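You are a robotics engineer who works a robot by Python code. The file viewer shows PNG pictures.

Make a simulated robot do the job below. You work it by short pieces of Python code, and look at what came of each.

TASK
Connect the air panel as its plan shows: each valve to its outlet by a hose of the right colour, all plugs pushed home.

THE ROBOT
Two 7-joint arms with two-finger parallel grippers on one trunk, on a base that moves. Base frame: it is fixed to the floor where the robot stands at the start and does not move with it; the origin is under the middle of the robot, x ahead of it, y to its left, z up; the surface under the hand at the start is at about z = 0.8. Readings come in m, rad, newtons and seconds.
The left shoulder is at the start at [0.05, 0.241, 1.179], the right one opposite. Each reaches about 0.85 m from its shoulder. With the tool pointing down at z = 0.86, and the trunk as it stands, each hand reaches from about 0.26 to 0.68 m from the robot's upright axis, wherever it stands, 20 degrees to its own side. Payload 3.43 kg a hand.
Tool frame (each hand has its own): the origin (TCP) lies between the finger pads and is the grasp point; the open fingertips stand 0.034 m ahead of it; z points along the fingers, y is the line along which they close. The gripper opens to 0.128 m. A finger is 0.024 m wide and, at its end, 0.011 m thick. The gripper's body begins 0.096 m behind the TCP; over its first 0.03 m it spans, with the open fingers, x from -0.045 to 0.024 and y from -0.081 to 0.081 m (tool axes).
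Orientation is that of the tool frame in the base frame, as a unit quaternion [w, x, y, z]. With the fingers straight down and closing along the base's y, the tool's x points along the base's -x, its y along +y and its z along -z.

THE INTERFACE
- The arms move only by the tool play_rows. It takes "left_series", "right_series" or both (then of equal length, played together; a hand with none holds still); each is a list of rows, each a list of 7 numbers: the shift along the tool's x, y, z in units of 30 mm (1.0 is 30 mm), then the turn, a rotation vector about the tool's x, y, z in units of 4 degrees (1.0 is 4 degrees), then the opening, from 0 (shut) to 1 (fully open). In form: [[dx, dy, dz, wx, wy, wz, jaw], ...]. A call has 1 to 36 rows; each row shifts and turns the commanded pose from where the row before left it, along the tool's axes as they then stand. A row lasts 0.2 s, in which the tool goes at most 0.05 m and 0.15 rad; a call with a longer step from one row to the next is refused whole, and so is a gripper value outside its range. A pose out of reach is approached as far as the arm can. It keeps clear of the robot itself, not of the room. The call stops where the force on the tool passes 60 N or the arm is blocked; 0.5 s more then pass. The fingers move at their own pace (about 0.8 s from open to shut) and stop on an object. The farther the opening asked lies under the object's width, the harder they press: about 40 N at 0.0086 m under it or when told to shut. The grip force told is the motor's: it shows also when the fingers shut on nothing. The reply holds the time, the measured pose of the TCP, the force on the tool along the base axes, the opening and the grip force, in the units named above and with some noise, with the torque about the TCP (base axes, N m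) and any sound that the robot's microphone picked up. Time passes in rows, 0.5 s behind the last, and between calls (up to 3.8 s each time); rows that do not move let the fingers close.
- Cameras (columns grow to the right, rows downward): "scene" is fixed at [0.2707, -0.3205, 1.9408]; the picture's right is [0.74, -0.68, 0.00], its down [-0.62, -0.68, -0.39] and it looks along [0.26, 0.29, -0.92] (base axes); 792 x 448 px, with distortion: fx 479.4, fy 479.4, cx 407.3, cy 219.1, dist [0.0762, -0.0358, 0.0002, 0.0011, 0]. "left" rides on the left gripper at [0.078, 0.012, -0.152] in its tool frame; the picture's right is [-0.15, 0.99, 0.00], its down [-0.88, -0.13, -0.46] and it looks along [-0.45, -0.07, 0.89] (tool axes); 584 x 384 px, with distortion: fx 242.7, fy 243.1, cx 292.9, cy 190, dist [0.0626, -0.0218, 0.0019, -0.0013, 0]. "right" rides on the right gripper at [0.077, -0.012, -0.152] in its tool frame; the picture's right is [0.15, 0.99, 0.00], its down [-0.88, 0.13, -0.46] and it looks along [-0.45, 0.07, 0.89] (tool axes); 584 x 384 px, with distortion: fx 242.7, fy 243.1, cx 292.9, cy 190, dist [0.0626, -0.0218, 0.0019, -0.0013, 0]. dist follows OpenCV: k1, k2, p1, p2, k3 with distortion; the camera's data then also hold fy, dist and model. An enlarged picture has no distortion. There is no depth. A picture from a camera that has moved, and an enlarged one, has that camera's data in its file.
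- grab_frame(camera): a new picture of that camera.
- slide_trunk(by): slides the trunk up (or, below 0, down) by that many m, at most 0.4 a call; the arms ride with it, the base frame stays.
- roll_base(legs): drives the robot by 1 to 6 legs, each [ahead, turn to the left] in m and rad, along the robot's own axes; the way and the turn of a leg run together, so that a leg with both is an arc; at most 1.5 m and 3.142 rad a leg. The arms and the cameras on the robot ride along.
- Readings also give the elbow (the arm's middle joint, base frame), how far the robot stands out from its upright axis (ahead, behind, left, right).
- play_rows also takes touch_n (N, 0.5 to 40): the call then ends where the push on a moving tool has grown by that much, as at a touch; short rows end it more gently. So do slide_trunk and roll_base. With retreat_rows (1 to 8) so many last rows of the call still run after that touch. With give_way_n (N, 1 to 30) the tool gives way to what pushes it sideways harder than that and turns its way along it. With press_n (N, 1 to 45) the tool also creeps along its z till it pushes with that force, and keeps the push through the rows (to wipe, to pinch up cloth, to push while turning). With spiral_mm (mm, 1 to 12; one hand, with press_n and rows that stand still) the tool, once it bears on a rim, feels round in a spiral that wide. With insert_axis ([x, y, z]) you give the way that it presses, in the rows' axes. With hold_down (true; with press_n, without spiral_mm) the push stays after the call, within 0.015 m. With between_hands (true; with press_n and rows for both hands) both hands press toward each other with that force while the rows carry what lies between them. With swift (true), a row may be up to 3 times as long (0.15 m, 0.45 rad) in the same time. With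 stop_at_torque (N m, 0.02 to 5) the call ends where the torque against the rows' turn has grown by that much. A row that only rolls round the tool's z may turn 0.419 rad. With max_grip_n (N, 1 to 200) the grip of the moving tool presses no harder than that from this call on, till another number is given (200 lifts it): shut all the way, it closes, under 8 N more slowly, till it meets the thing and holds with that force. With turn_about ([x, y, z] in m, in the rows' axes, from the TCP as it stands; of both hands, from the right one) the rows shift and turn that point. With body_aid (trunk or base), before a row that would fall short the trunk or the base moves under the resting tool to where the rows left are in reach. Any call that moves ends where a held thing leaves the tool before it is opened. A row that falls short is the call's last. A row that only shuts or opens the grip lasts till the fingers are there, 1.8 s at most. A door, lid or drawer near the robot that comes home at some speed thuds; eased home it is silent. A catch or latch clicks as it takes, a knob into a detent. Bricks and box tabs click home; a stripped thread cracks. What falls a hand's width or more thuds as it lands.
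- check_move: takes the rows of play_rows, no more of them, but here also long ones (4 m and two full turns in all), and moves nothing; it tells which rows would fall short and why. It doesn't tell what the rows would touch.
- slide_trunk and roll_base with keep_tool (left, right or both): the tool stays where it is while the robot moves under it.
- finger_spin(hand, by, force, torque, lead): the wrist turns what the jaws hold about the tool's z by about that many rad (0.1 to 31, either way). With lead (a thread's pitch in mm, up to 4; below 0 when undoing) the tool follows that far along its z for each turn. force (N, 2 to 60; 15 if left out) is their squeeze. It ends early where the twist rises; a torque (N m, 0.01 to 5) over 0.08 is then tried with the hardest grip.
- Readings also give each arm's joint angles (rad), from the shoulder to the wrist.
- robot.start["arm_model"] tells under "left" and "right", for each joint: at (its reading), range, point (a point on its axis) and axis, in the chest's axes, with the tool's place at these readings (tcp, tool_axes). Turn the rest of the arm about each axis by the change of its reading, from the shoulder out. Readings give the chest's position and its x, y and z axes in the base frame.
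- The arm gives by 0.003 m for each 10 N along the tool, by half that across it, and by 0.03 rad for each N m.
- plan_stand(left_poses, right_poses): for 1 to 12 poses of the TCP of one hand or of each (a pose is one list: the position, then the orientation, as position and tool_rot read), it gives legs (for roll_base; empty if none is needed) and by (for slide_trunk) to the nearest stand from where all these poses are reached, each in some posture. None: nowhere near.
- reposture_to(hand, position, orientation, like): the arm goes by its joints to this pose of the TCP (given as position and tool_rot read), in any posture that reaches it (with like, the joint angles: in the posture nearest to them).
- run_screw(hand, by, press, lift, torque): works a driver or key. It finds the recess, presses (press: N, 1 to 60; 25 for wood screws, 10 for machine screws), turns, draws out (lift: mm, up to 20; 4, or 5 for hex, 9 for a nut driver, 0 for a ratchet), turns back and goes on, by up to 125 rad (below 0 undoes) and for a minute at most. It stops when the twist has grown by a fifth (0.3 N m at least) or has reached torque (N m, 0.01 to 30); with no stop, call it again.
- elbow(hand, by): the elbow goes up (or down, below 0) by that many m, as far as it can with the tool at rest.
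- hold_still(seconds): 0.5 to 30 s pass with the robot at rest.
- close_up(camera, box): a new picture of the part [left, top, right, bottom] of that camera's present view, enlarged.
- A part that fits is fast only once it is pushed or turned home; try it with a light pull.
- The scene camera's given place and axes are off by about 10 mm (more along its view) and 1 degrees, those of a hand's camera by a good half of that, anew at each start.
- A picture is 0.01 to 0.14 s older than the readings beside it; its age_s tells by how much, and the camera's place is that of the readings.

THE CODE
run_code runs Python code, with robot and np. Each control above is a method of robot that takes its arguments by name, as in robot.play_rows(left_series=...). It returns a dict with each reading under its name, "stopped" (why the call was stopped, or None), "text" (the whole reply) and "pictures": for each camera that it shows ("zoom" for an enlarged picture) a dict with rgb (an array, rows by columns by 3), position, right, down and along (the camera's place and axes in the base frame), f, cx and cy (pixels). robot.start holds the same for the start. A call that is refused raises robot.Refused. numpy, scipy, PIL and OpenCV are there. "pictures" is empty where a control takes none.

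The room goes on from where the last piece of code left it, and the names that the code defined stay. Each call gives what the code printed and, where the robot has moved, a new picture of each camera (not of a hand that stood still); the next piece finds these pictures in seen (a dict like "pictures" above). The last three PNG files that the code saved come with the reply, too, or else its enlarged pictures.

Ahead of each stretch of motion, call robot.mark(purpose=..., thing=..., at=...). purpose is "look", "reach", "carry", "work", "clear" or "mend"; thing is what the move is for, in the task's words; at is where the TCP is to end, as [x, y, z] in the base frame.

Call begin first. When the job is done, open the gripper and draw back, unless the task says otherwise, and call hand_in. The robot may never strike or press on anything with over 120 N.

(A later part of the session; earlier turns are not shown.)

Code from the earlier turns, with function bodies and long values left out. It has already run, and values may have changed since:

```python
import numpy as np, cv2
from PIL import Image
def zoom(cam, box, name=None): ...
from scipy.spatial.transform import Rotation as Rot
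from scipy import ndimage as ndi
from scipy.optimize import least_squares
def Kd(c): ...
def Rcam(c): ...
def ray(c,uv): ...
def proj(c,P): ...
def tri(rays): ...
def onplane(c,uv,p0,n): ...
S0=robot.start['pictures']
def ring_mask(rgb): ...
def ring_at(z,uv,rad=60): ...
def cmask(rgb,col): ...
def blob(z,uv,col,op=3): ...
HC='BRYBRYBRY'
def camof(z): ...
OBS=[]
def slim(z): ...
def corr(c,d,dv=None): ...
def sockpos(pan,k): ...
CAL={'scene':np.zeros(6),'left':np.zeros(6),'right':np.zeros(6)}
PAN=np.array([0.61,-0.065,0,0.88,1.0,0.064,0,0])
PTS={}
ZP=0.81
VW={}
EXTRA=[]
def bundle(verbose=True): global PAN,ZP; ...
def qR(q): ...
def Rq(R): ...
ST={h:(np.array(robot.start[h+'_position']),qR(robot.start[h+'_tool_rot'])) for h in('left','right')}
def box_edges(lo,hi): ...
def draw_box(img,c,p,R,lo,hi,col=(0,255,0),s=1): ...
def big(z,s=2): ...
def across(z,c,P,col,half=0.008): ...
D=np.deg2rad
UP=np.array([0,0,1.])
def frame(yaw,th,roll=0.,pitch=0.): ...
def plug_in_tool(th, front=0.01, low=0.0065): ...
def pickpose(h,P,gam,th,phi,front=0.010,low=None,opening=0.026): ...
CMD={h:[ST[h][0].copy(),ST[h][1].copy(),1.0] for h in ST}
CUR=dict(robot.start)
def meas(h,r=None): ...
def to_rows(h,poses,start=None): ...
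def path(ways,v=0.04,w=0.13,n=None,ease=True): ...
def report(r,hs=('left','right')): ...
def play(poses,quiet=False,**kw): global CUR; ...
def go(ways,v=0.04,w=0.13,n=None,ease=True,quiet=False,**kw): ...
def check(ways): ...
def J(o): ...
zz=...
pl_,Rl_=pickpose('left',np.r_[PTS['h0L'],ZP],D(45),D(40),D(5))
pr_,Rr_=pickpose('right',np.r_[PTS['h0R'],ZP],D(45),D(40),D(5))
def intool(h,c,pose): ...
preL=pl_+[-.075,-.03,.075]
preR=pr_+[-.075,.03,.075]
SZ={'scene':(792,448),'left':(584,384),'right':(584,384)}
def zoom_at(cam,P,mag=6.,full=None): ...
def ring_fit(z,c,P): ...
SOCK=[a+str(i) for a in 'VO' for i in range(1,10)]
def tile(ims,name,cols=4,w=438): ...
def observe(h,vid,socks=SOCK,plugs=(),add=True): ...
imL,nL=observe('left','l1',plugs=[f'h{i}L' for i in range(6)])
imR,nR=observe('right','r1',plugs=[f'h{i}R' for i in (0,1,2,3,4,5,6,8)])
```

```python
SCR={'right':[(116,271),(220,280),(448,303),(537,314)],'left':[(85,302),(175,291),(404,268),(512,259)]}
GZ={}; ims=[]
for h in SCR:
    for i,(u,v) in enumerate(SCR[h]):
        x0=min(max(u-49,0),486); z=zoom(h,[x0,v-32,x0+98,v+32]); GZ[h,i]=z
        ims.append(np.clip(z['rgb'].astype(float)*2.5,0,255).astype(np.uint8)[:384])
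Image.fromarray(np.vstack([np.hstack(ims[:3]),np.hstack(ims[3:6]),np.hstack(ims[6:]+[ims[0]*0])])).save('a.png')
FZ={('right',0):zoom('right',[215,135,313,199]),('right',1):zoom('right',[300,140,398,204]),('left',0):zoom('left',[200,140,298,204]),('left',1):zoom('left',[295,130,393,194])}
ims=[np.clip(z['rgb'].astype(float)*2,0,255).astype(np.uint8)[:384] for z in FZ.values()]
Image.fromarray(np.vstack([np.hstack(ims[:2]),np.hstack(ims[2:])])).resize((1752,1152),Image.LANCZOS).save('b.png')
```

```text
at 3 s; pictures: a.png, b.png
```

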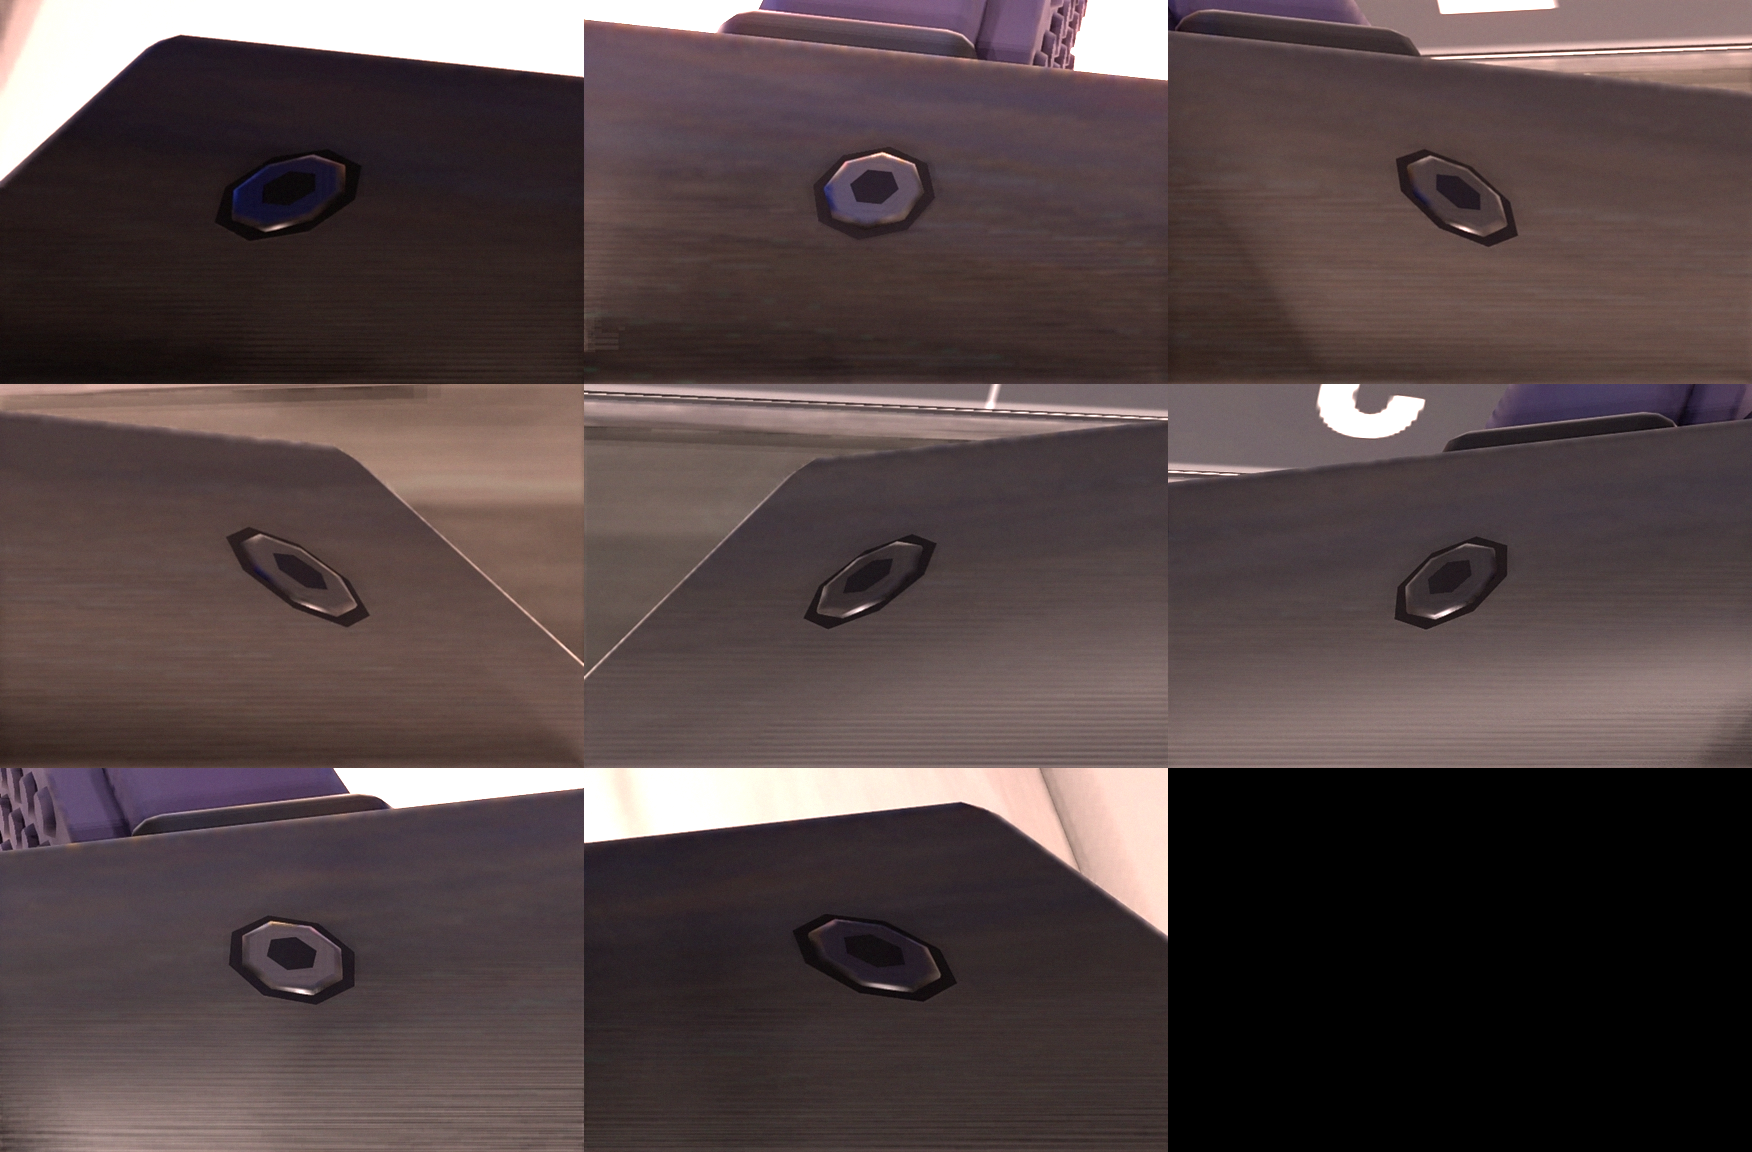

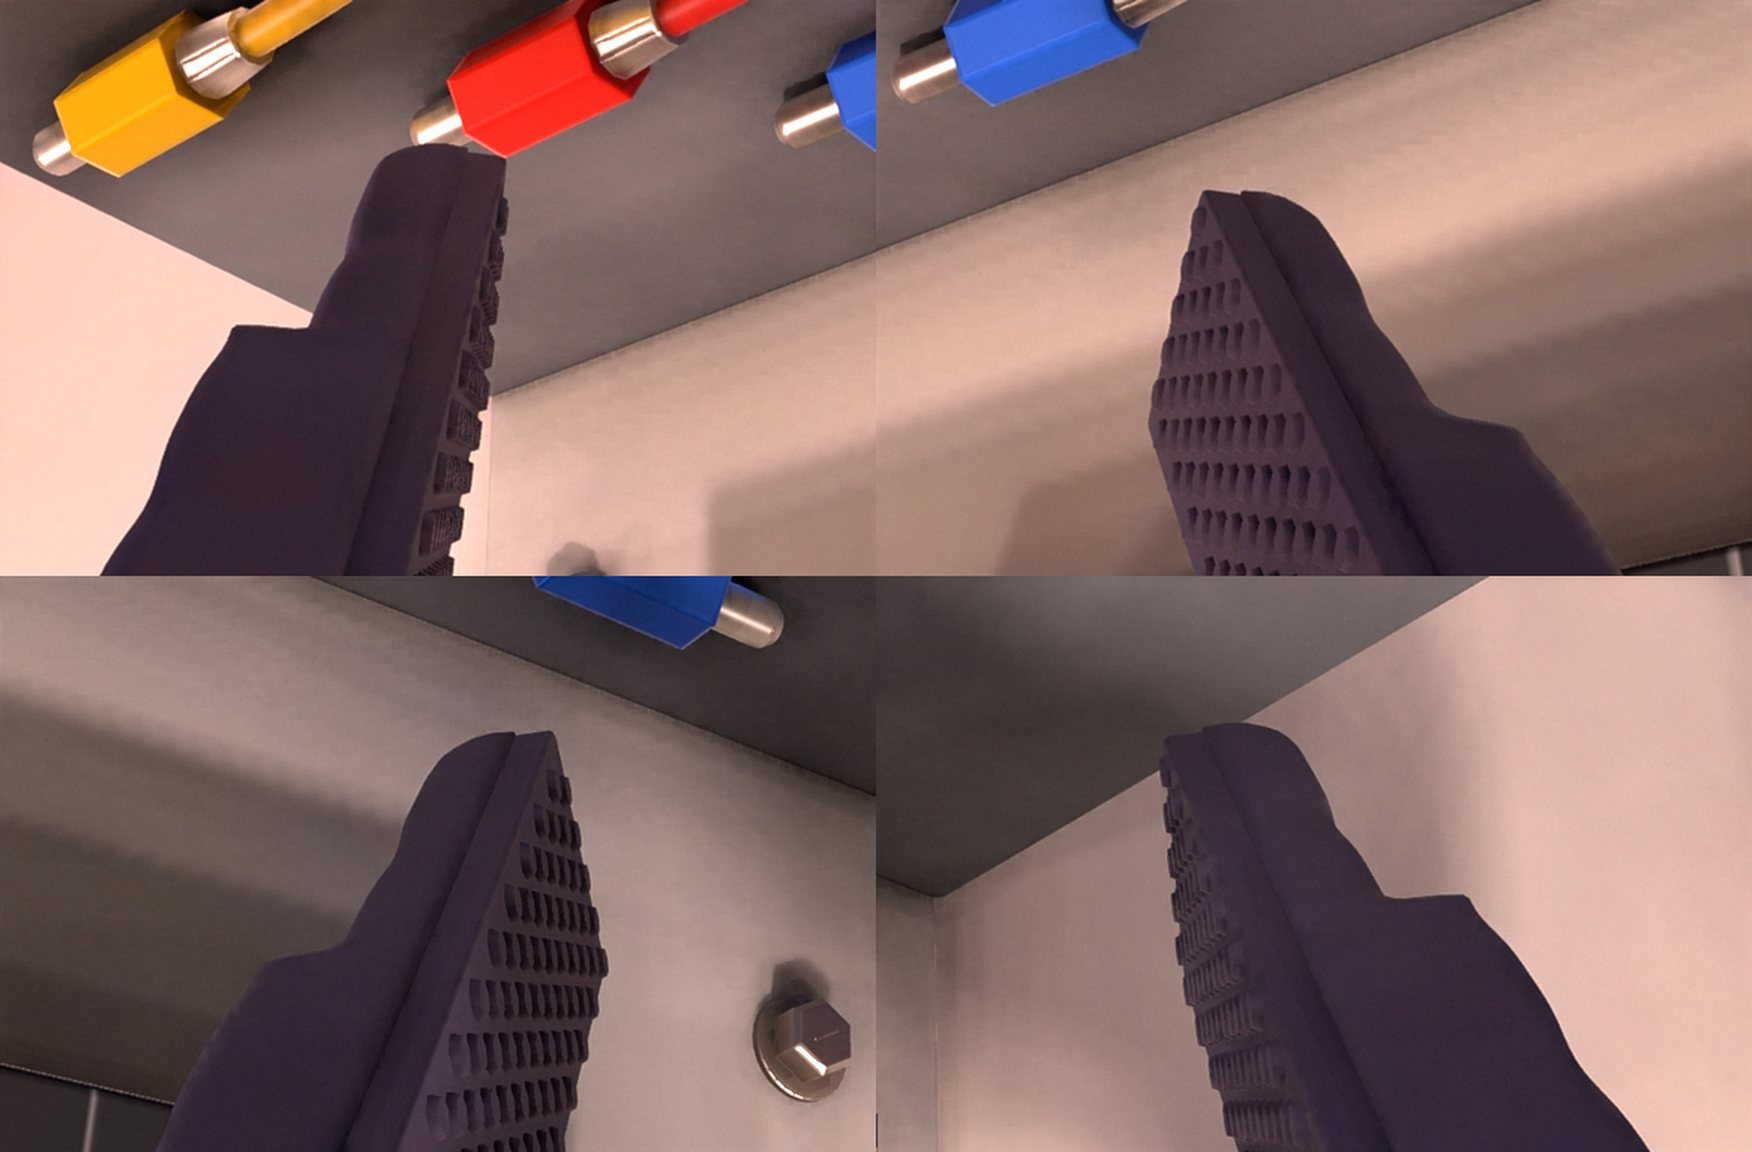

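```python
for h in('left','right'):
    for c,pose in((S0[h],ST[h]),(GZ[h,0],meas(h)),(seen[h],meas(h))):
        t=intool(h,c,pose); print(h,t['position'],t['right'],t['along'])
print(CUR['left_tool_rot'],CUR['right_tool_rot'])
```

```text
left [ 0.0772  0.0128 -0.1511] [-0.147   0.9891  0.0001] [-0.4529 -0.0674  0.889 ]
left [ 0.0782  0.0119 -0.1524] [-0.1453  0.9894 -0.0017] [-0.4494 -0.0644  0.891 ]
left [ 0.0782  0.0119 -0.1524] [-0.1453  0.9894 -0.0017] [-0.4494 -0.0644  0.891 ]
right [ 0.0776 -0.0125 -0.1519] [0.1446 0.9895 0.0001] [-0.4509  0.0658  0.8901]
right [ 0.079  -0.0123 -0.1512] [ 0.1458  0.9893 -0.0017] [-0.4522  0.0682  0.8893]
right [ 0.079  -0.0123 -0.1512] [ 0.1458  0.9893 -0.0017] [-0.4522  0.0682  0.8893]
[0.333, -0.372, 0.861, 0.092] [0.331, 0.374, 0.861, -0.093]
at 3 s; pictures: none, as the robot has not moved
```

```python
MNT={}
for h,s in(('left',1),('right',-1)):
    p=np.array([.0777,s*.0118,-.152]); al=np.array([-.4518,-s*.0668,.8896]); al/=np.linalg.norm(al)
    rt=np.cross(al,[0,0,1.]); rt/=np.linalg.norm(rt); rt*=np.sign(rt[1]); MNT[h]=(p,np.c_[rt,np.cross(al,rt),al])
def toolpose(h,c=None):
    c=c or robot.grab_frame(camera=h)['pictures'][h]
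    R=Rcam(c)@MNT[h][1].T; return np.array(c['position'])-R@MNT[h][0],R
def camtool(h,c,cal=None):
    o=slim(c); p,R=MNT[h]; o.update(position=p,right=R[:,0],down=R[:,1],along=R[:,2]); return corr(o,(cal or CAL)[h])
sc={('right',0):(289,187),('right',1):(290,187),('right',2):(290,191),('right',3):(300,187),('left',0):(284,189),('left',1):(282,193),('left',2):(292,185),('left',3):(290,181)}
st={('right',0):(233,326),('right',1):(645,430),('left',0):(268,386),('left',1):(591,319)}
no={('right',0):(467,151),('right',1):(365,193),('left',0):(515,158),('left',1):(327,154)}
groups=[[(h,GZ[h,i],sc[h,i],s) for h in MNT for i,s in((0,-1),(3,1))],[(h,GZ[h,i],sc[h,i],s) for h in MNT for i,s in((1,-1),(2,1))],
 [(h,FZ[h,i],np.array(st[h,i])/1.5,s) for h in MNT for i,s in((0,-1),(1,1))],[(h,FZ[h,i],np.array(no[h,i])/1.5,s) for h in MNT for i,s in((0,-1),(1,1))]]
GR=[[(h,np.array([(uv[0]-z['cx'])/z['f'],(uv[1]-z['cy'])/z['f'],1.]),s) for h,z,uv,s in g] for g in groups]
def grip_res(cal,pan=None,zp=None,pts=None,show=False):
    M={h:(MNT[h][0]+MNT[h][1]@cal[h][:3],MNT[h][1]@cv2.Rodrigues(cal[h][3:].copy())[0]) for h in MNT}; out=[]
    for g,sg in zip(GR,(.0001,.0001,.00025,.00025)):
        rays=[]
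        for h,q,s in g:
            v=M[h][1]@q; m=np.array([1,s,1.]); rays.append((M[h][0]*m,v*m/np.linalg.norm(v)))
        P,e=tri(rays)
        if show: print(P,np.round(np.array(e)*1e3,2))
        out+= [np.cross(P-o,v)/sg for o,v in rays]
    return np.concatenate(out)
grip_res(CAL,show=True)
EXTRA[:]=[grip_res]
bundle(); grip_res(CAL,show=True); print(VW)
for n in sorted(PTS): print(n,PTS[n])
for h in MNT: print(h,toolpose(h)[0]-CMD[h][0],np.rad2deg(Rot.from_matrix(toolpose(h)[1]@CMD[h][1].T).as_rotvec()))
for h,z,uv in(('right',zz[0],(352,77)),('right',zz[0],(118,293)),('left',zz[1],(280,38)),('left',zz[1],(57,279)),('right',zz[2],(410,170)),('left',zz[3],(364,120))):
    print(h,onplane(camtool(h,z),uv,[.022,0,0],[1,0,0]))
```

```text
[ 0.021   0.0562 -0.1009] [3.25 1.46 0.57 2.34]
[ 0.0206  0.031  -0.1006] [3.34 2.29 1.1  2.14]
[ 0.0084  0.0435 -0.0012] [2.92 2.54 1.52 1.84]
[0.0086 0.0307 0.0447] [3.15 2.82 1.69 1.99]
rms 0.45148050602723316 bad []
scene [-0.0012 -0.0082  0.0144  0.0049 -0.0123 -0.0122] [0.0021 0.0019 0.0018 0.0016 0.0019 0.0011]
left [-0.0016  0.0064  0.0057  0.0087 -0.0095 -0.0028] [0.0005 0.0013 0.0006 0.0015 0.0011 0.0009]
right [-0.0061  0.0034  0.0052  0.0098 -0.0032  0.0081] [0.0009 0.0014 0.0006 0.0015 0.0016 0.0009]
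PAN [ 0.59   -0.0591 -0.0012  0.924   1.0338  0.06   -0.      0.    ] [0.0006 0.0004 0.0011 0.0014 0.0013 0.0001 0.0002 0.0001]
ZP 0.8072030869386991 0.0017230183054776202
[ 0.0249  0.0509 -0.1063] [0.05 0.   0.03 0.03]
[ 0.0249  0.0279 -0.1064] [0.03 0.02 0.02 0.06]
[ 0.0134  0.0395 -0.0155] [0.25 0.01 0.07 0.18]
[0.0134 0.028  0.0271] [0.12 0.11 0.06 0.07]
{'l0': array([-0.0005,  0.0001,  0.0003, -0.0001,  0.0003,  0.0002]), 'r0': array([ 0.0005,  0.0001, -0.0004, -0.0001, -0.0002, -0.0009]), 'l1': array([ 0.0003, -0.0001,  0.    ,  0.0003,  0.    , -0.0002]), 'r1': array([-0.0003, -0.0001,  0.0001, -0.0003,  0.0006,  0.0005])}
h0L [0.5934 0.2151]
h0R [ 0.5836 -0.2861]
h1L [0.5505 0.1721]
h1R [ 0.5512 -0.3279]
h2L [0.5094 0.1249]
h2R [ 0.5194 -0.3764]
h3L [0.4945 0.2265]
h3R [ 0.4939 -0.2745]
h4L [0.4747 0.1535]
h4R [ 0.4776 -0.3454]
h5L [0.4481 0.2439]
h5R [ 0.4438 -0.2553]
h6L [0.4086 0.1573]
h6R [ 0.4285 -0.3423]
h7L [0.3915 0.2262]
h7R [ 0.3902 -0.2742]
h8L [0.3678 0.1452]
h8R [ 0.376  -0.3551]
left [-0.0007 -0.0001 -0.0011] [-0.0512 -0.0512 -0.0198]
right [ 0.0005 -0.001  -0.0013] [ 0.0841 -0.0806 -0.0883]
right [ 0.022  -0.0635 -0.0962]
right [ 0.022  -0.0633 -0.1144]
left [ 0.022  -0.0666 -0.0943]
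left [ 0.022  -0.0645 -0.1144]
right [ 0.022   0.0649 -0.0954]
left [ 0.022   0.0635 -0.0958]
at 3 s; pictures: none, as the robot has not moved
```

```python
def boxpts(lo,hi,s=0.006):
    ax=[np.linspace(a,b,max(2,int(np.ceil((b-a)/s))+1)) for a,b in zip(lo,hi)]
    G=np.stack(np.meshgrid(*ax,indexing='ij'),-1).reshape(-1,3)
    m=(np.isclose(G,lo)|np.isclose(G,hi)).any(1); return G[m]
def gparts(h,o):
    s=1 if h=='left' else -1; P={}
    f=np.r_[boxpts((-.012,o/2,-.012),(.012,o/2+.011,.034),.003),boxpts((-.0135,o/2,-.096),(.0135,o/2+.017,-.012))]
    P['finger']=np.r_[f,f*[1,-1,1]]
    P['body']=boxpts((-.025,-.064,-.145),(.025,.064,-.096))
    P['lump']=np.r_[boxpts((-.045,-.025,-.126),(-.024,.025,-.096)),boxpts((-.065,-.025,-.19),(-.024,.025,-.126))]
    a=np.linspace(0,2*np.pi,36,endpoint=False)
    cyl=np.array([[.043*np.cos(t),.043*np.sin(t),z] for t in a for z in np.arange(-.2,-.14,.008)])
    u=np.random.RandomState(0).randn(700,3); sph=u/np.linalg.norm(u,axis=1)[:,None]*.062+[0,0,-.236]
    P['wrist']=np.r_[cyl,sph]
    P['cam']=np.r_[boxpts((.062,s*.012-.02,-.19),(.105,s*.012+.02,-.145)),boxpts((.04,s*.008-.008,-.18),(.065,s*.008+.008,-.16))]
    return P
def sdbox(P,lo,hi):
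    d=np.maximum(np.array(lo)-P,P-np.array(hi)); return np.linalg.norm(np.maximum(d,0),axis=1)+np.minimum(d.max(1),0)
ROOM={'vblock':((.590,-.349,.899),(.64,.231,.972)),'oblock':((.590,-.349,1.008),(.64,.231,1.081)),'wall':((.630,-.7,.7),(.7,.5,1.7)),'shelf':((.34,-.42,.78),(.64,.30,.80))}
def clear(h,p,R,o,room=None,lim=0.02):
    out={}
    for k,P in gparts(h,o).items():
        W=p+P@R.T
        for n,(lo,hi) in (room or ROOM).items():
            d=sdbox(W,lo,hi).min()
            if d<lim: out[k+'-'+n]=round(float(d)*1e3,1)
    return out
def plugboxes(skip=()):
    out={}
    for n,P in PTS.items():
        if n[:2] in GONE or n in skip: continue
        out[n]=((P[0]-.0075,P[1]-.012,.8),(P[0]+.0075,P[1]+.012,.816)); out[n+'t']=((P[0]-.0045,P[1]-.024,.8),(P[0]+.0045,P[1]+.024,.812))
    return out
GONE=set()
P0L=np.r_[PTS['h0L'],ZP]; P0R=np.r_[PTS['h0R'],ZP]
pl_,Rl_=pickpose('left',P0L,D(55),D(42),0,front=.015,low=.006); pr_,Rr_=pickpose('right',P0R,D(50),D(42),0,front=.015,low=.006)
for h,p,R,s in(('left',pl_,Rl_,-1),('right',pr_,Rr_,1)):
    for back in(0,.01,.025):
        q=p+R[:,1]*s*.002-R[:,2]*back
        print(h,back,clear(h,q,R,.042),clear(h,q,R,.042,plugboxes(('h0L','h0R')),.006))
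print(Rl_[:,1],Rr_[:,1])
```

```text
left 0 {'finger-vblock': 16.2, 'finger-wall': 4.9, 'finger-shelf': 1.2, 'body-vblock': 9.8} {}
left 0.01 {'finger-vblock': 16.3, 'finger-wall': 10.3, 'finger-shelf': 8.6, 'body-vblock': 15.3} {}
left 0.025 {'finger-vblock': 16.1, 'finger-wall': 18.6, 'finger-shelf': 19.8} {}
right 0 {'finger-vblock': 19.8, 'finger-wall': 13.1, 'finger-shelf': 1.2, 'body-vblock': 11.7} {'finger-h1Rt': 1.7}
right 0.01 {'finger-vblock': 19.8, 'finger-wall': 18.2, 'finger-shelf': 8.6, 'body-vblock': 16.9} {'finger-h1Rt': 1.6}
right 0.025 {'finger-vblock': 19.8, 'finger-shelf': 19.8} {}
[-0.5736  0.8192 -0.    ] [0.6428 0.766  0.    ]
at 3 s; pictures: none, as the robot has not moved
```

```python
print(onplane(corr(FZ['left',1],CAL['left']),np.array([933-876,897-576])/1.5,[0,0,.8],[0,0,1]), onplane(corr(FZ['right',0],CAL['right']),np.array([492,397])/1.5,[0,0,.8],[0,0,1]))
qL=pl_-Rl_[:,1]*.002; qR_=pr_+Rr_[:,1]*.002
robot.mark(purpose='reach',thing='blue hose plugs',at=qL.tolist())
r=go({'left':[(qL-Rl_[:,2]*.045,Rl_,J(.042)),(qL-Rl_[:,2]*.014,Rl_,J(.042))],'right':[(qR_-Rr_[:,2]*.045,Rr_,J(.042)),(qR_-Rr_[:,2]*.014,Rr_,J(.042))]},v=.03)
imL,nL=observe('left','l2',plugs=['h0L','h1L','h2L','h3L'],add=False)
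imR,nR=observe('right','r2',plugs=['h0R','h1R','h2R','h3R'],add=False)
tile(imL+imR,'a.png')
```

```text
[0.631  0.2962 0.8   ] [ 0.6316 -0.4148  0.8   ]
t 4.1 stopped: None
  left [0.5747 0.1987 0.8455] err mm [1.5 0.1 0.6] rot err deg [ 0.03 -0.03  0.05] F [-0.2, 0.1, -0.5] open 0.042 grip 0.0 q [1.665, 0.353, -2.225, 1.642, -2.246, 1.283, -0.949]
  right [ 0.5655 -0.2691  0.8433] err mm [ 0.6 -1.3 -1.6] rot err deg [ 0.12  0.07 -0.03] F [0.0, 0.8, 0.5] open 0.0419 grip 0.0 q [1.319, 0.656, -1.747, 1.703, -2.531, 1.501, -1.206]
  | left joints allow a turn about the tool's z of: [2.094, -4.538]
  | right joints allow a turn about the tool's z of: [4.538, -2.094]
at 4 s; pictures: scene, right, left, a.png
```

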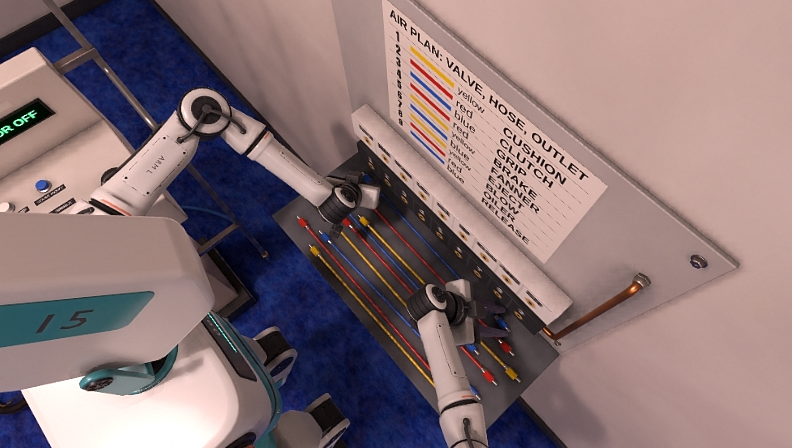

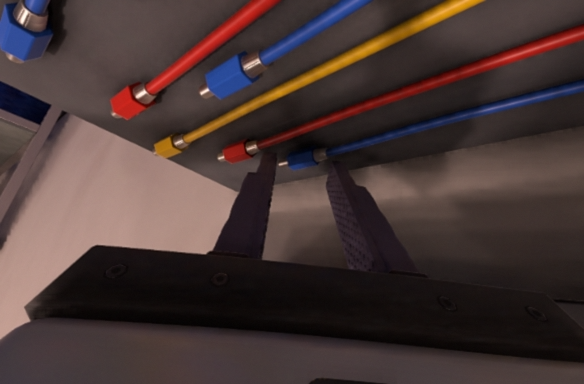

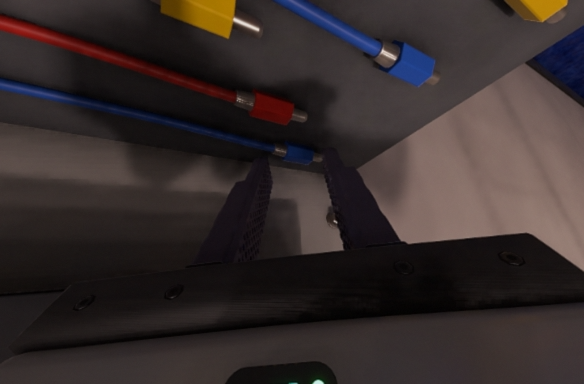

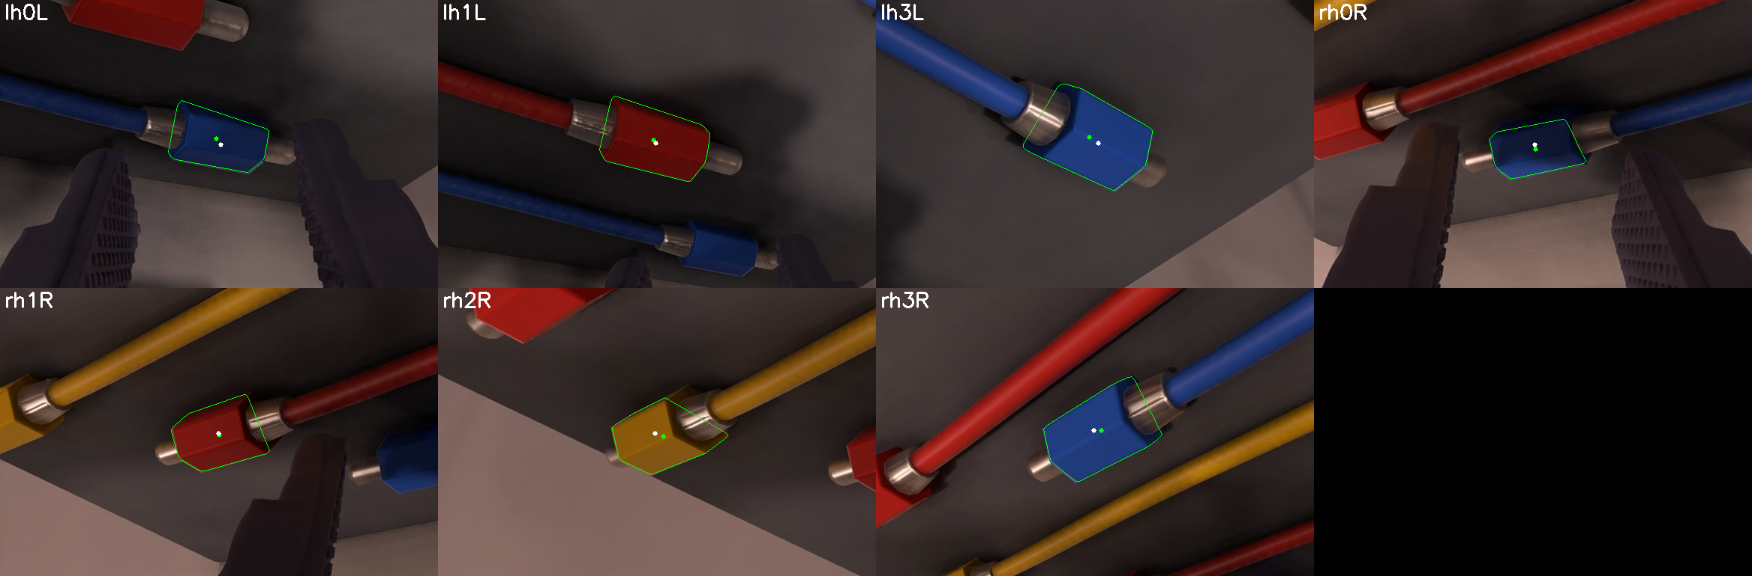

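```python
r=go({'left':[(qL,Rl_,J(.042))],'right':[(qR_,Rr_,J(.042))]},v=.005,ease=False,touch_n=6)
if not r['stopped']:
    r=play({'left':[(pl_,Rl_,0)]*4,'right':[(pr_,Rr_,0)]*4},max_grip_n=16)
def handzoom(h,mag=4.,P=None):
    full=robot.grab_frame(camera=h)['pictures'][h]; p,R=toolpose(h,full)
    return zoom_at(h,p+R@np.array([0,0,.022]) if P is None else P,mag,full)
def bright(im,g=0.65): return (255*(im/255.)**g).astype(np.uint8)[:384]
a,b=handzoom('left'),handzoom('right')
Image.fromarray(np.hstack([bright(a['rgb']),bright(b['rgb'])])).save('a.png')
```

```text
t 5.1 stopped: None
  left [0.582  0.2039 0.8339] err mm [ 1.2 -0.  -0.6] rot err deg [-0.01 -0.04  0.15] F [-0.8, 0.2, 0.5] open 0.042 grip 0.2 q [1.642, 0.351, -2.232, 1.599, -2.26, 1.251, -0.962]
  right [ 0.573  -0.276   0.8328] err mm [ 0.9 -2.2 -1.7] rot err deg [ 0.21 -0.   -0.03] F [-0.5, 0.2, -0.1] open 0.0419 grip 0.1 q [1.306, 0.649, -1.752, 1.658, -2.543, 1.463, -1.215]
  | left joints allow a turn about the tool's z of: [2.094, -4.538]
  | right joints allow a turn about the tool's z of: [4.538, -2.094]
t 6.4 stopped: None
  left [0.5793 0.2058 0.835 ] err mm [-0.4  0.2  0.5] rot err deg [-0.04 -0.17 -0.01] F [0.3, -0.2, 1.8] open 0.0273 grip 14.2 q [1.644, 0.356, -2.236, 1.607, -2.265, 1.255, -0.956]
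  right [ 0.5721 -0.2765  0.8347] err mm [ 1.3 -1.1  0.2] rot err deg [ 0.07 -0.07 -0.05] F [0.3, -0.2, 0.9] open 0.0272 grip 14.1 q [1.304, 0.656, -1.754, 1.665, -2.546, 1.463, -1.211]
  | left joints allow a turn about the tool's z of: [2.094, -4.538]
  | right joints allow a turn about the tool's z of: [4.538, -2.094]
at 6 s; pictures: scene, right, left, a.png
```

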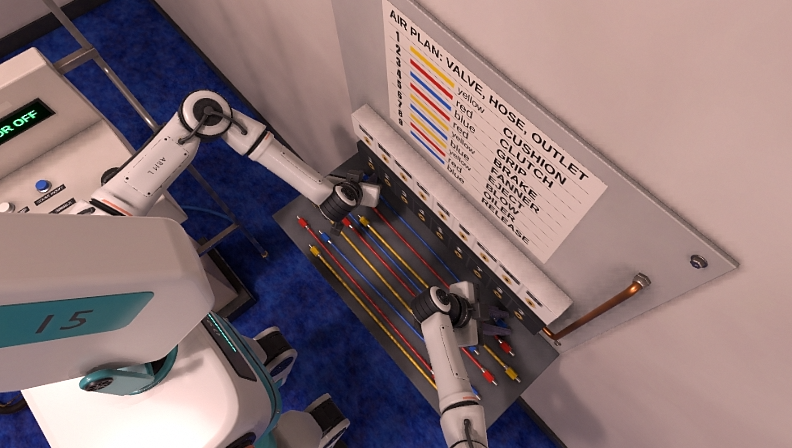

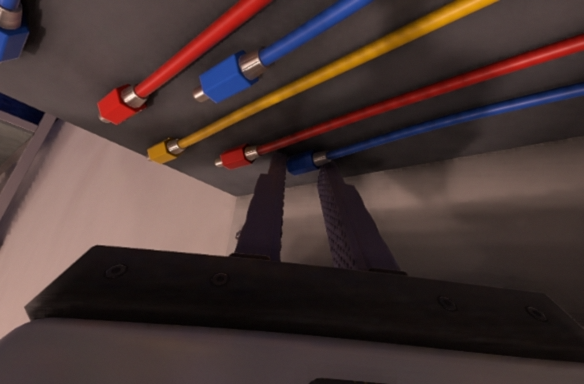

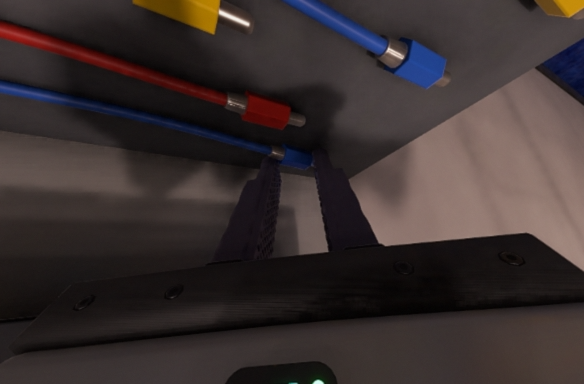

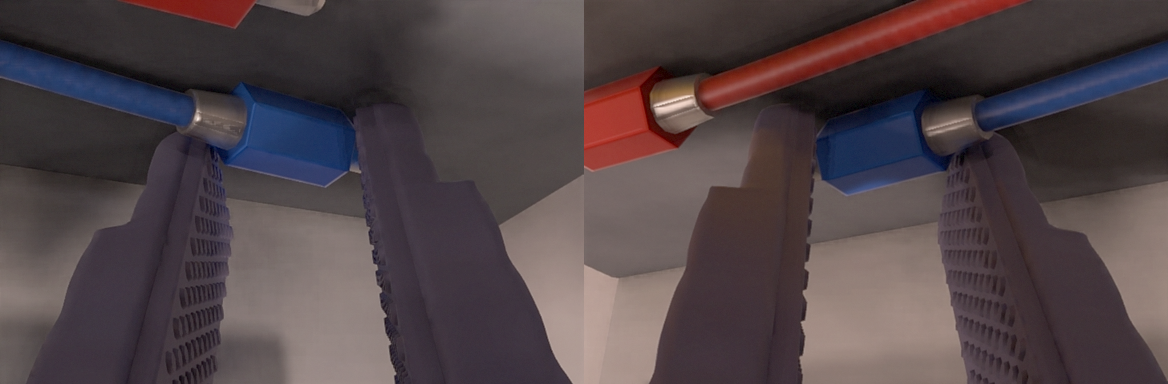

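```python
def Rz(a): return Rot.from_rotvec([0,0,a]).as_matrix()
def cl(P,dg): Q=Rz(-D(dg)); return (np.array(P)+Q@(pl_-P0L),Q@Rl_,0)
def cr(P,dg): Q=Rz(D(dg)); return (np.array(P)+Q@(pr_-P0R),Q@Rr_,0)
WL=[cl((.578,.222,ZP+.028),0),cl((.535,.250,ZP+.045),2),cl((.528,.257,ZP+.02),5),cl((.528,.257,ZP+.005),5),cl((.528,.257,ZP),5)]
WR=[cr((.568,-.276,ZP+.028),0),cr((.530,-.246,ZP+.045),3),cr((.534,-.238,ZP+.02),12),cr((.568,-.229,ZP+.012),36),cr((.572,-.228,ZP),40)]
ps=path({'left':WL,'right':WR},v=.02,w=.11)
for h in ps:
    print([clear(h,p,R,.027,lim=.008) for p,R,_ in ps[h]]); print([clear(h,p,R,.027,plugboxes(('h0L','h0R')),lim=.004) for p,R,_ in ps[h]])
check({'left':WL,'right':WR})
robot.mark(purpose='carry',thing='blue hose, out from under the valve block',at=WL[-1][0].tolist())
r=play(ps)
a,b=handzoom('left',3),handzoom('right',3)
Image.fromarray(np.hstack([bright(a['rgb']),bright(b['rgb'])])).save('a.png')
z=zoom('scene',[290,150,560,400],'b.png')
```

```text
[{}, {}, {}, {}, {}, {}, {}, {}, {}, {}, {'finger-shelf': 4.7}, {'finger-shelf': 1.2}]
[{}, {}, {}, {}, {}, {}, {}, {}, {}, {}, {}, {}]
[{}, {}, {}, {}, {}, {}, {}, {}, {}, {}, {}, {'finger-shelf': 1.2}]
[{}, {}, {}, {}, {}, {}, {}, {}, {}, {}, {}, {}]
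every row is in reach
t 9.4 stopped: None
  left [0.5145 0.2489 0.8358] err mm [0.9 0.2 1.3] rot err deg [-0.14 -0.01  0.11] F [-0.2, 0.1, 0.3] open 0.0271 grip 13.5 q [1.676, 0.592, -2.285, 1.955, -2.466, 1.306, -0.897]
  right [ 0.5563 -0.2279  0.8339] err mm [ 1.   0.1 -0.6] rot err deg [ 0.15 -0.2  -0.07] F [-0.1, 0.6, 2.4] open 0.027 grip 13.5 q [1.361, 0.874, -1.873, 1.901, -2.676, 0.977, -1.634]
  | left joints allow a turn about the tool's z of: [2.269, -4.363]
  | right joints allow a turn about the tool's z of: [5.411, -1.92]
at 9 s; pictures: scene, right, left, a.png, b.png
```

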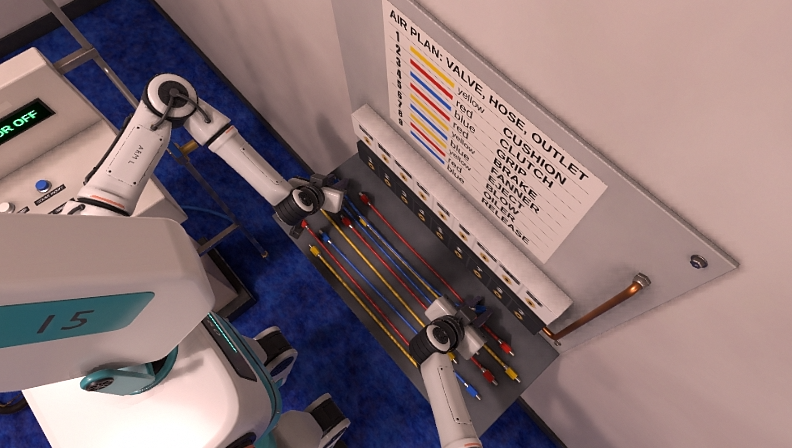

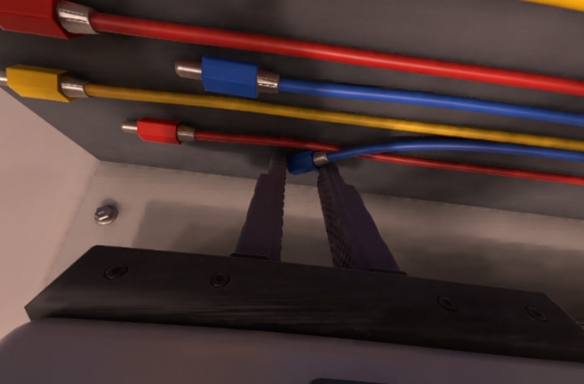

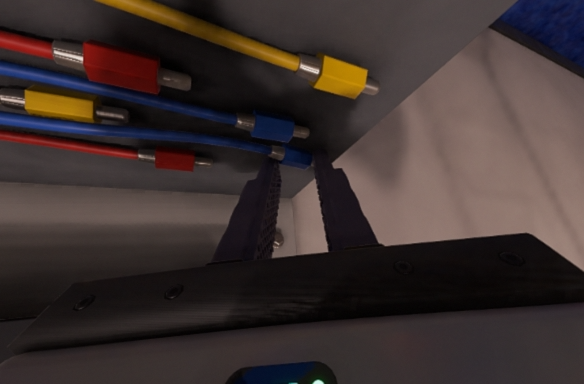

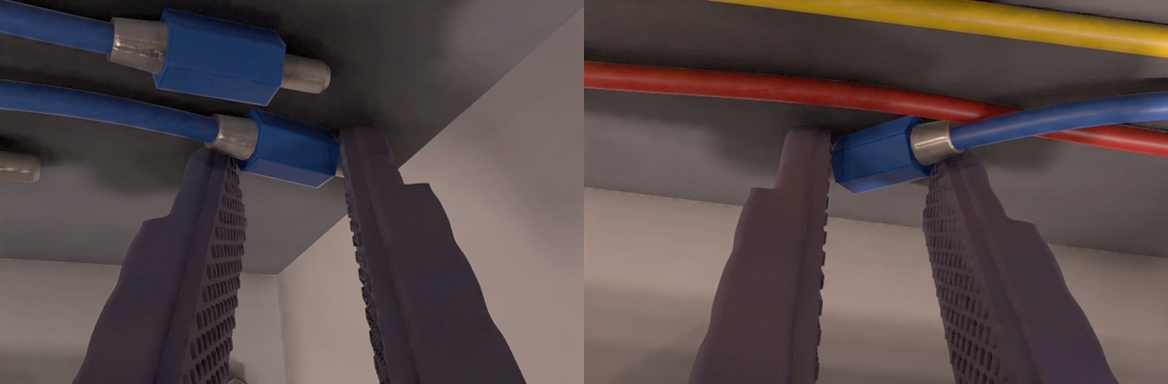

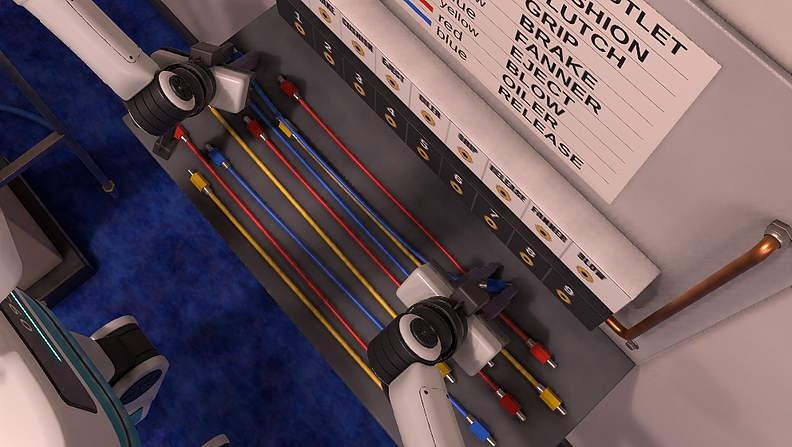

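```python
DIM=dict(L=.012,R=.0088,rt=.0033,T=.024,f0=.0058,f1=.0044,F=.022)
def plug_edges(cp,d):
    """edge samples (point, tangent) in the plug frame (x along the tip, z through a hex corner); cp = camera there"""
    P=[];T=[]
    def seg(a,b,n):
        a=np.array(a,float);b=np.array(b,float)
        for t in (np.arange(n)+.5)/n: P.append(a+(b-a)*(.06+.88*t)); T.append((b-a)/np.linalg.norm(b-a))
    V=[np.array([0,np.sin(k*np.pi/3),np.cos(k*np.pi/3)])*d['R'] for k in range(7)]; X=np.array([1.,0,0])
    for k in range(6):
        seg(V[k]-X*d['L'],V[k]+X*d['L'],14)
        for s in(-1,1): seg(V[k]+s*X*d['L'],V[k+1]+s*X*d['L'],6)
    rho=np.hypot(cp[1],cp[2]); a0=np.arctan2(cp[1],cp[2])
    def sil(x0,r0,x1,r1,n):
        rc=r0+(r1-r0)*(cp[0]-x0)/(x1-x0)
        if abs(rc)>=rho: return
        for s in(-1,1):
            a=a0+s*np.arccos(rc/rho); e=np.array([0,np.sin(a),np.cos(a)]); seg(X*x0+e*r0,X*x1+e*r1,n)
    sil(d['L'],d['rt'],d['T']-.002,d['rt'],8); sil(-d['L'],d['f0'],-d['F'],d['f1'],7)
    for a in np.arange(20)*np.pi/10:
        e=np.array([0,np.sin(a),np.cos(a)]); t=np.array([0,np.cos(a),-np.sin(a)])
        P.append(-X*d['L']+e*d['f0']); T.append(t)
        if e@cp>0: P.append(-X*d['F']+e*.0031); T.append(t)
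        else: P.append(X*9); T.append(t)
    return np.array(P),np.array(T)
def inside_plug(Q,d):
    r=np.hypot(Q[...,1],Q[...,2]); x=Q[...,0]; e=0.00015
    hexd=np.max([np.abs(Q[...,1]*np.cos(a)+Q[...,2]*np.sin(a)) for a in(0,np.pi/3,2*np.pi/3)],0)
    return ((np.abs(x)<d['L']-e)&(hexd<d['R']*.866-e))|((x>0)&(x<d['T'])&(r<d['rt']-e))|((x<0)&(x>-d['F']+e)&(r<d['f0']+(d['f1']-d['f0'])*(-x-d['L'])/(d['F']-d['L'])-e))|((x<0)&(x>-.045)&(r<.0028))
def inside_fingers(Q,o):
    ay=np.abs(Q[...,1]); return (np.abs(Q[...,0])<.014)&(Q[...,2]<.0345)&(ay>o/2+.0003)&(ay<o/2+np.where(Q[...,2]>-.01,.012,.018))|((np.abs(Q[...,0])<.026)&(Q[...,2]<-.094)&(ay<.065))
def visible(Pl,p,R,cam,d,hands=(),floor=None):
    W=p+Pl@R.T; v=cam-W; L=np.linalg.norm(v,axis=1,keepdims=True); v=v/L
    s=np.r_[np.arange(.0005,.04,.0005),np.arange(.04,.16,.002)]; Q=W[:,None]+v[:,None]*s[None,:,None]
    hid=inside_plug((Q-p)@R,d).any(1)|(Pl[:,0]>1)
    for tp,tR,o in hands: hid|=inside_fingers((Q-tp)@tR,o).any(1)
    if floor is not None: hid|=W[:,2]<floor+.001
    return ~hid
def pj(c,W):
    Q=(W-c['position'])@Rcam(c); return Q[:,:2]/Q[:,2:]*c['f']+[c['cx'],c['cy']]
def plugR(yaw,pitch=0,roll=0): return Rot.from_euler('ZYX',[yaw,-pitch,roll]).as_matrix()
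def fit_plug(views,p0,R0,sig,hands=(),floor=None,dims=False,radii=(2.5,1.8,1.2,.8,.6,.5),d=None):
    """views: [(zoom,cam)], sig: prior sd of shift and turn in the plug's own axes"""
    d=dict(d or DIM); keys=list(d); d0=np.array([d[k] for k in keys]); x=np.zeros(6+(len(keys) if dims else 0)); sig=np.array(sig,float)
    ims=[cv2.GaussianBlur((255*(z['rgb']/255.)**.55).astype(np.float32),(0,0),.9) for z,c in views]
    def un(x): return p0+R0@x[:3],R0@Rot.from_rotvec(x[3:6]).as_matrix(),(dict(zip(keys,d0+x[6:])) if dims else d)
    for rad in radii:
        p,R,dd=un(x); M=[]
        for (z,c),im in zip(views,ims):
            cp=(c['position']-p)@R; Pl,Tl=plug_edges(cp,dd); vis=visible(Pl,p,R,c['position'],dd,hands,floor)
            uv=pj(c,p+Pl@R.T); t=pj(c,p+(Pl+Tl*1e-4)@R.T)-uv; t/=np.linalg.norm(t,axis=1,keepdims=True)+1e-12; n=np.c_[-t[:,1],t[:,0]]
            ppm=c['f']/np.linalg.norm(cp)/1e3; Rp=max(rad*ppm,2.5); ss=np.arange(-Rp-1,Rp+1.01,.5)
            vis&=(uv[:,0]>3)&(uv[:,1]>3)&(uv[:,0]<im.shape[1]-4)&(uv[:,1]<im.shape[0]-4)
            val=0
            for k in(-1.5,0,1.5):
                G=(uv[:,None]+n[:,None]*ss[None,:,None]+t[:,None]*k).astype(np.float32); val=val+cv2.remap(im,G[...,0],G[...,1],cv2.INTER_LINEAR)/3
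            g=np.linalg.norm(val[:,2:]-val[:,:-2],axis=2); sm=ss[1:-1]; sc_=np.sqrt(g)*np.exp(-.5*(sm/(Rp*1.1))**2); j=sc_.argmax(1); gm=g[np.arange(len(j)),j]
            j=np.clip(j,1,len(sm)-2); ii=np.arange(len(j)); a,b,e=g[ii,j-1],g[ii,j],g[ii,j+1]; off=sm[j]+np.clip(.25*(a-e)/(a-2*b+e-1e-9),-.5,.5)
            ok=vis&(gm>2.0); M.append((c,cp,ok,uv+n*off[:,None],n,np.clip(gm/6,.3,1),ppm))
        def res(x):
            p,R,dd=un(x); out=[x[:6]/sig]
            if dims: out.append(x[6:]/.002)
            for c,cp,ok,q,n,w,ppm in M:
                Pl,_=plug_edges(cp,dd) if dims else (PL[id(c)],0)
                out.append((((pj(c,p+Pl@R.T)-q)*n).sum(1)*w/(rad*ppm*.5))[ok])
            return np.concatenate(out)
        PL={id(m[0]):plug_edges(m[1],dd)[0] for m in M}
        npri=len(x)
        def loss(z):
            rho=np.vstack([np.log1p(z),1/(1+z),-1/(1+z)**2]); rho[0,:npri]=z[:npri]; rho[1,:npri]=1; rho[2,:npri]=0; return rho
        s=least_squares(res,x,x_scale=np.r_[[.001]*3,[.05]*3,[.001]*(len(x)-6)],loss=loss,max_nfev=12); x=s.x
    p,R,dd=un(x); rr=s.fun[npri:]
    return p,R,dict(x=x,d=dd,n=len(rr),inl=float((np.abs(rr)<1).mean()) if len(rr) else 0,cost=s.cost)
def overlay(z,c,p,R,hands=(),floor=None,d=None,g=.65,s=1.5,txt=''):
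    d=d or DIM; im=cv2.resize(bright(z['rgb'],g),None,fx=s,fy=s,interpolation=cv2.INTER_CUBIC)
    Pl,_=plug_edges((c['position']-p)@R,d); vis=visible(Pl,p,R,c['position'],d,hands,floor)
    for u in pj(c,p+Pl[vis]@R.T)*s+(s-1)/2: cv2.circle(im,(int(round(u[0]*8)),int(round(u[1]*8))),10,(0,255,0),-1,cv2.LINE_AA,3)
    u=pj(c,(p+R[:,0]*d['T'])[None])[0]*s+(s-1)/2; cv2.drawMarker(im,(int(round(u[0])),int(round(u[1]))),(255,0,255),cv2.MARKER_CROSS,10,1)
    cv2.putText(im,txt,(5,25),0,.8,(255,255,255),2); return im
def grid(ims,name,cols=2):
    H=max(i.shape[0] for i in ims); W=max(i.shape[1] for i in ims); ims=[np.pad(i,((0,H-i.shape[0]),(0,W-i.shape[1]),(0,0))) for i in ims]
    while len(ims)%cols: ims.append(ims[0]*0)
    Image.fromarray(np.vstack([np.hstack(ims[i:i+cols]) for i in range(0,len(ims),cols)])).save(name)
out=[]
for h,n,yaw in(('left','h5L',np.pi/2),('left','h4L',np.pi/2),('right','h3R',-np.pi/2),('left','h3L',np.pi/2)):
    P=np.r_[PTS[n],ZP]; z=handzoom(h,4,P); c=corr(z,CAL[h])
    p,R,info=fit_plug([(z,c)],P,plugR(yaw),[.003,.003,.0003,.03,.03,.05],floor=.8,dims=True)
    print(n,p-P,info['x'][3:6],{k:round(v*1e3,2) for k,v in info['d'].items()},info['n'],info['inl'])
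    out.append(overlay(z,c,p,R,floor=.8,d=info['d'],txt=n))
grid(out,'a.png')
```

```text
h5L [ 0.     -0.0014 -0.    ] [-0.1422 -0.0183  0.0294] {'L': np.float64(11.72), 'R': np.float64(9.01), 'rt': np.float64(2.52), 'T': np.float64(24.05), 'f0': np.float64(6.35), 'f1': np.float64(2.96), 'F': np.float64(20.88)} 95 0.6421052631578947
h4L [0.0016 0.0004 0.    ] [ 0.1747  0.0104 -0.0083] {'L': np.float64(11.85), 'R': np.float64(8.95), 'rt': np.float64(3.62), 'T': np.float64(23.94), 'f0': np.float64(5.12), 'f1': np.float64(4.09), 'F': np.float64(22.03)} 112 0.7678571428571429
h3R [0.0012 0.0018 0.    ] [-0.015  -0.054  -0.0575] {'L': np.float64(12.74), 'R': np.float64(10.2), 'rt': np.float64(3.54), 'T': np.float64(24.0), 'f0': np.float64(5.1), 'f1': np.float64(4.14), 'F': np.float64(22.89)} 110 0.8636363636363636
h3L [ 0.0017 -0.0012  0.    ] [ 0.0961 -0.0398  0.0544] {'L': np.float64(11.84), 'R': np.float64(8.97), 'rt': np.float64(3.57), 'T': np.float64(23.96), 'f0': np.float64(5.21), 'f1': np.float64(4.22), 'F': np.float64(21.43)} 131 0.9007633587786259
at 9 s; pictures: a.png
```

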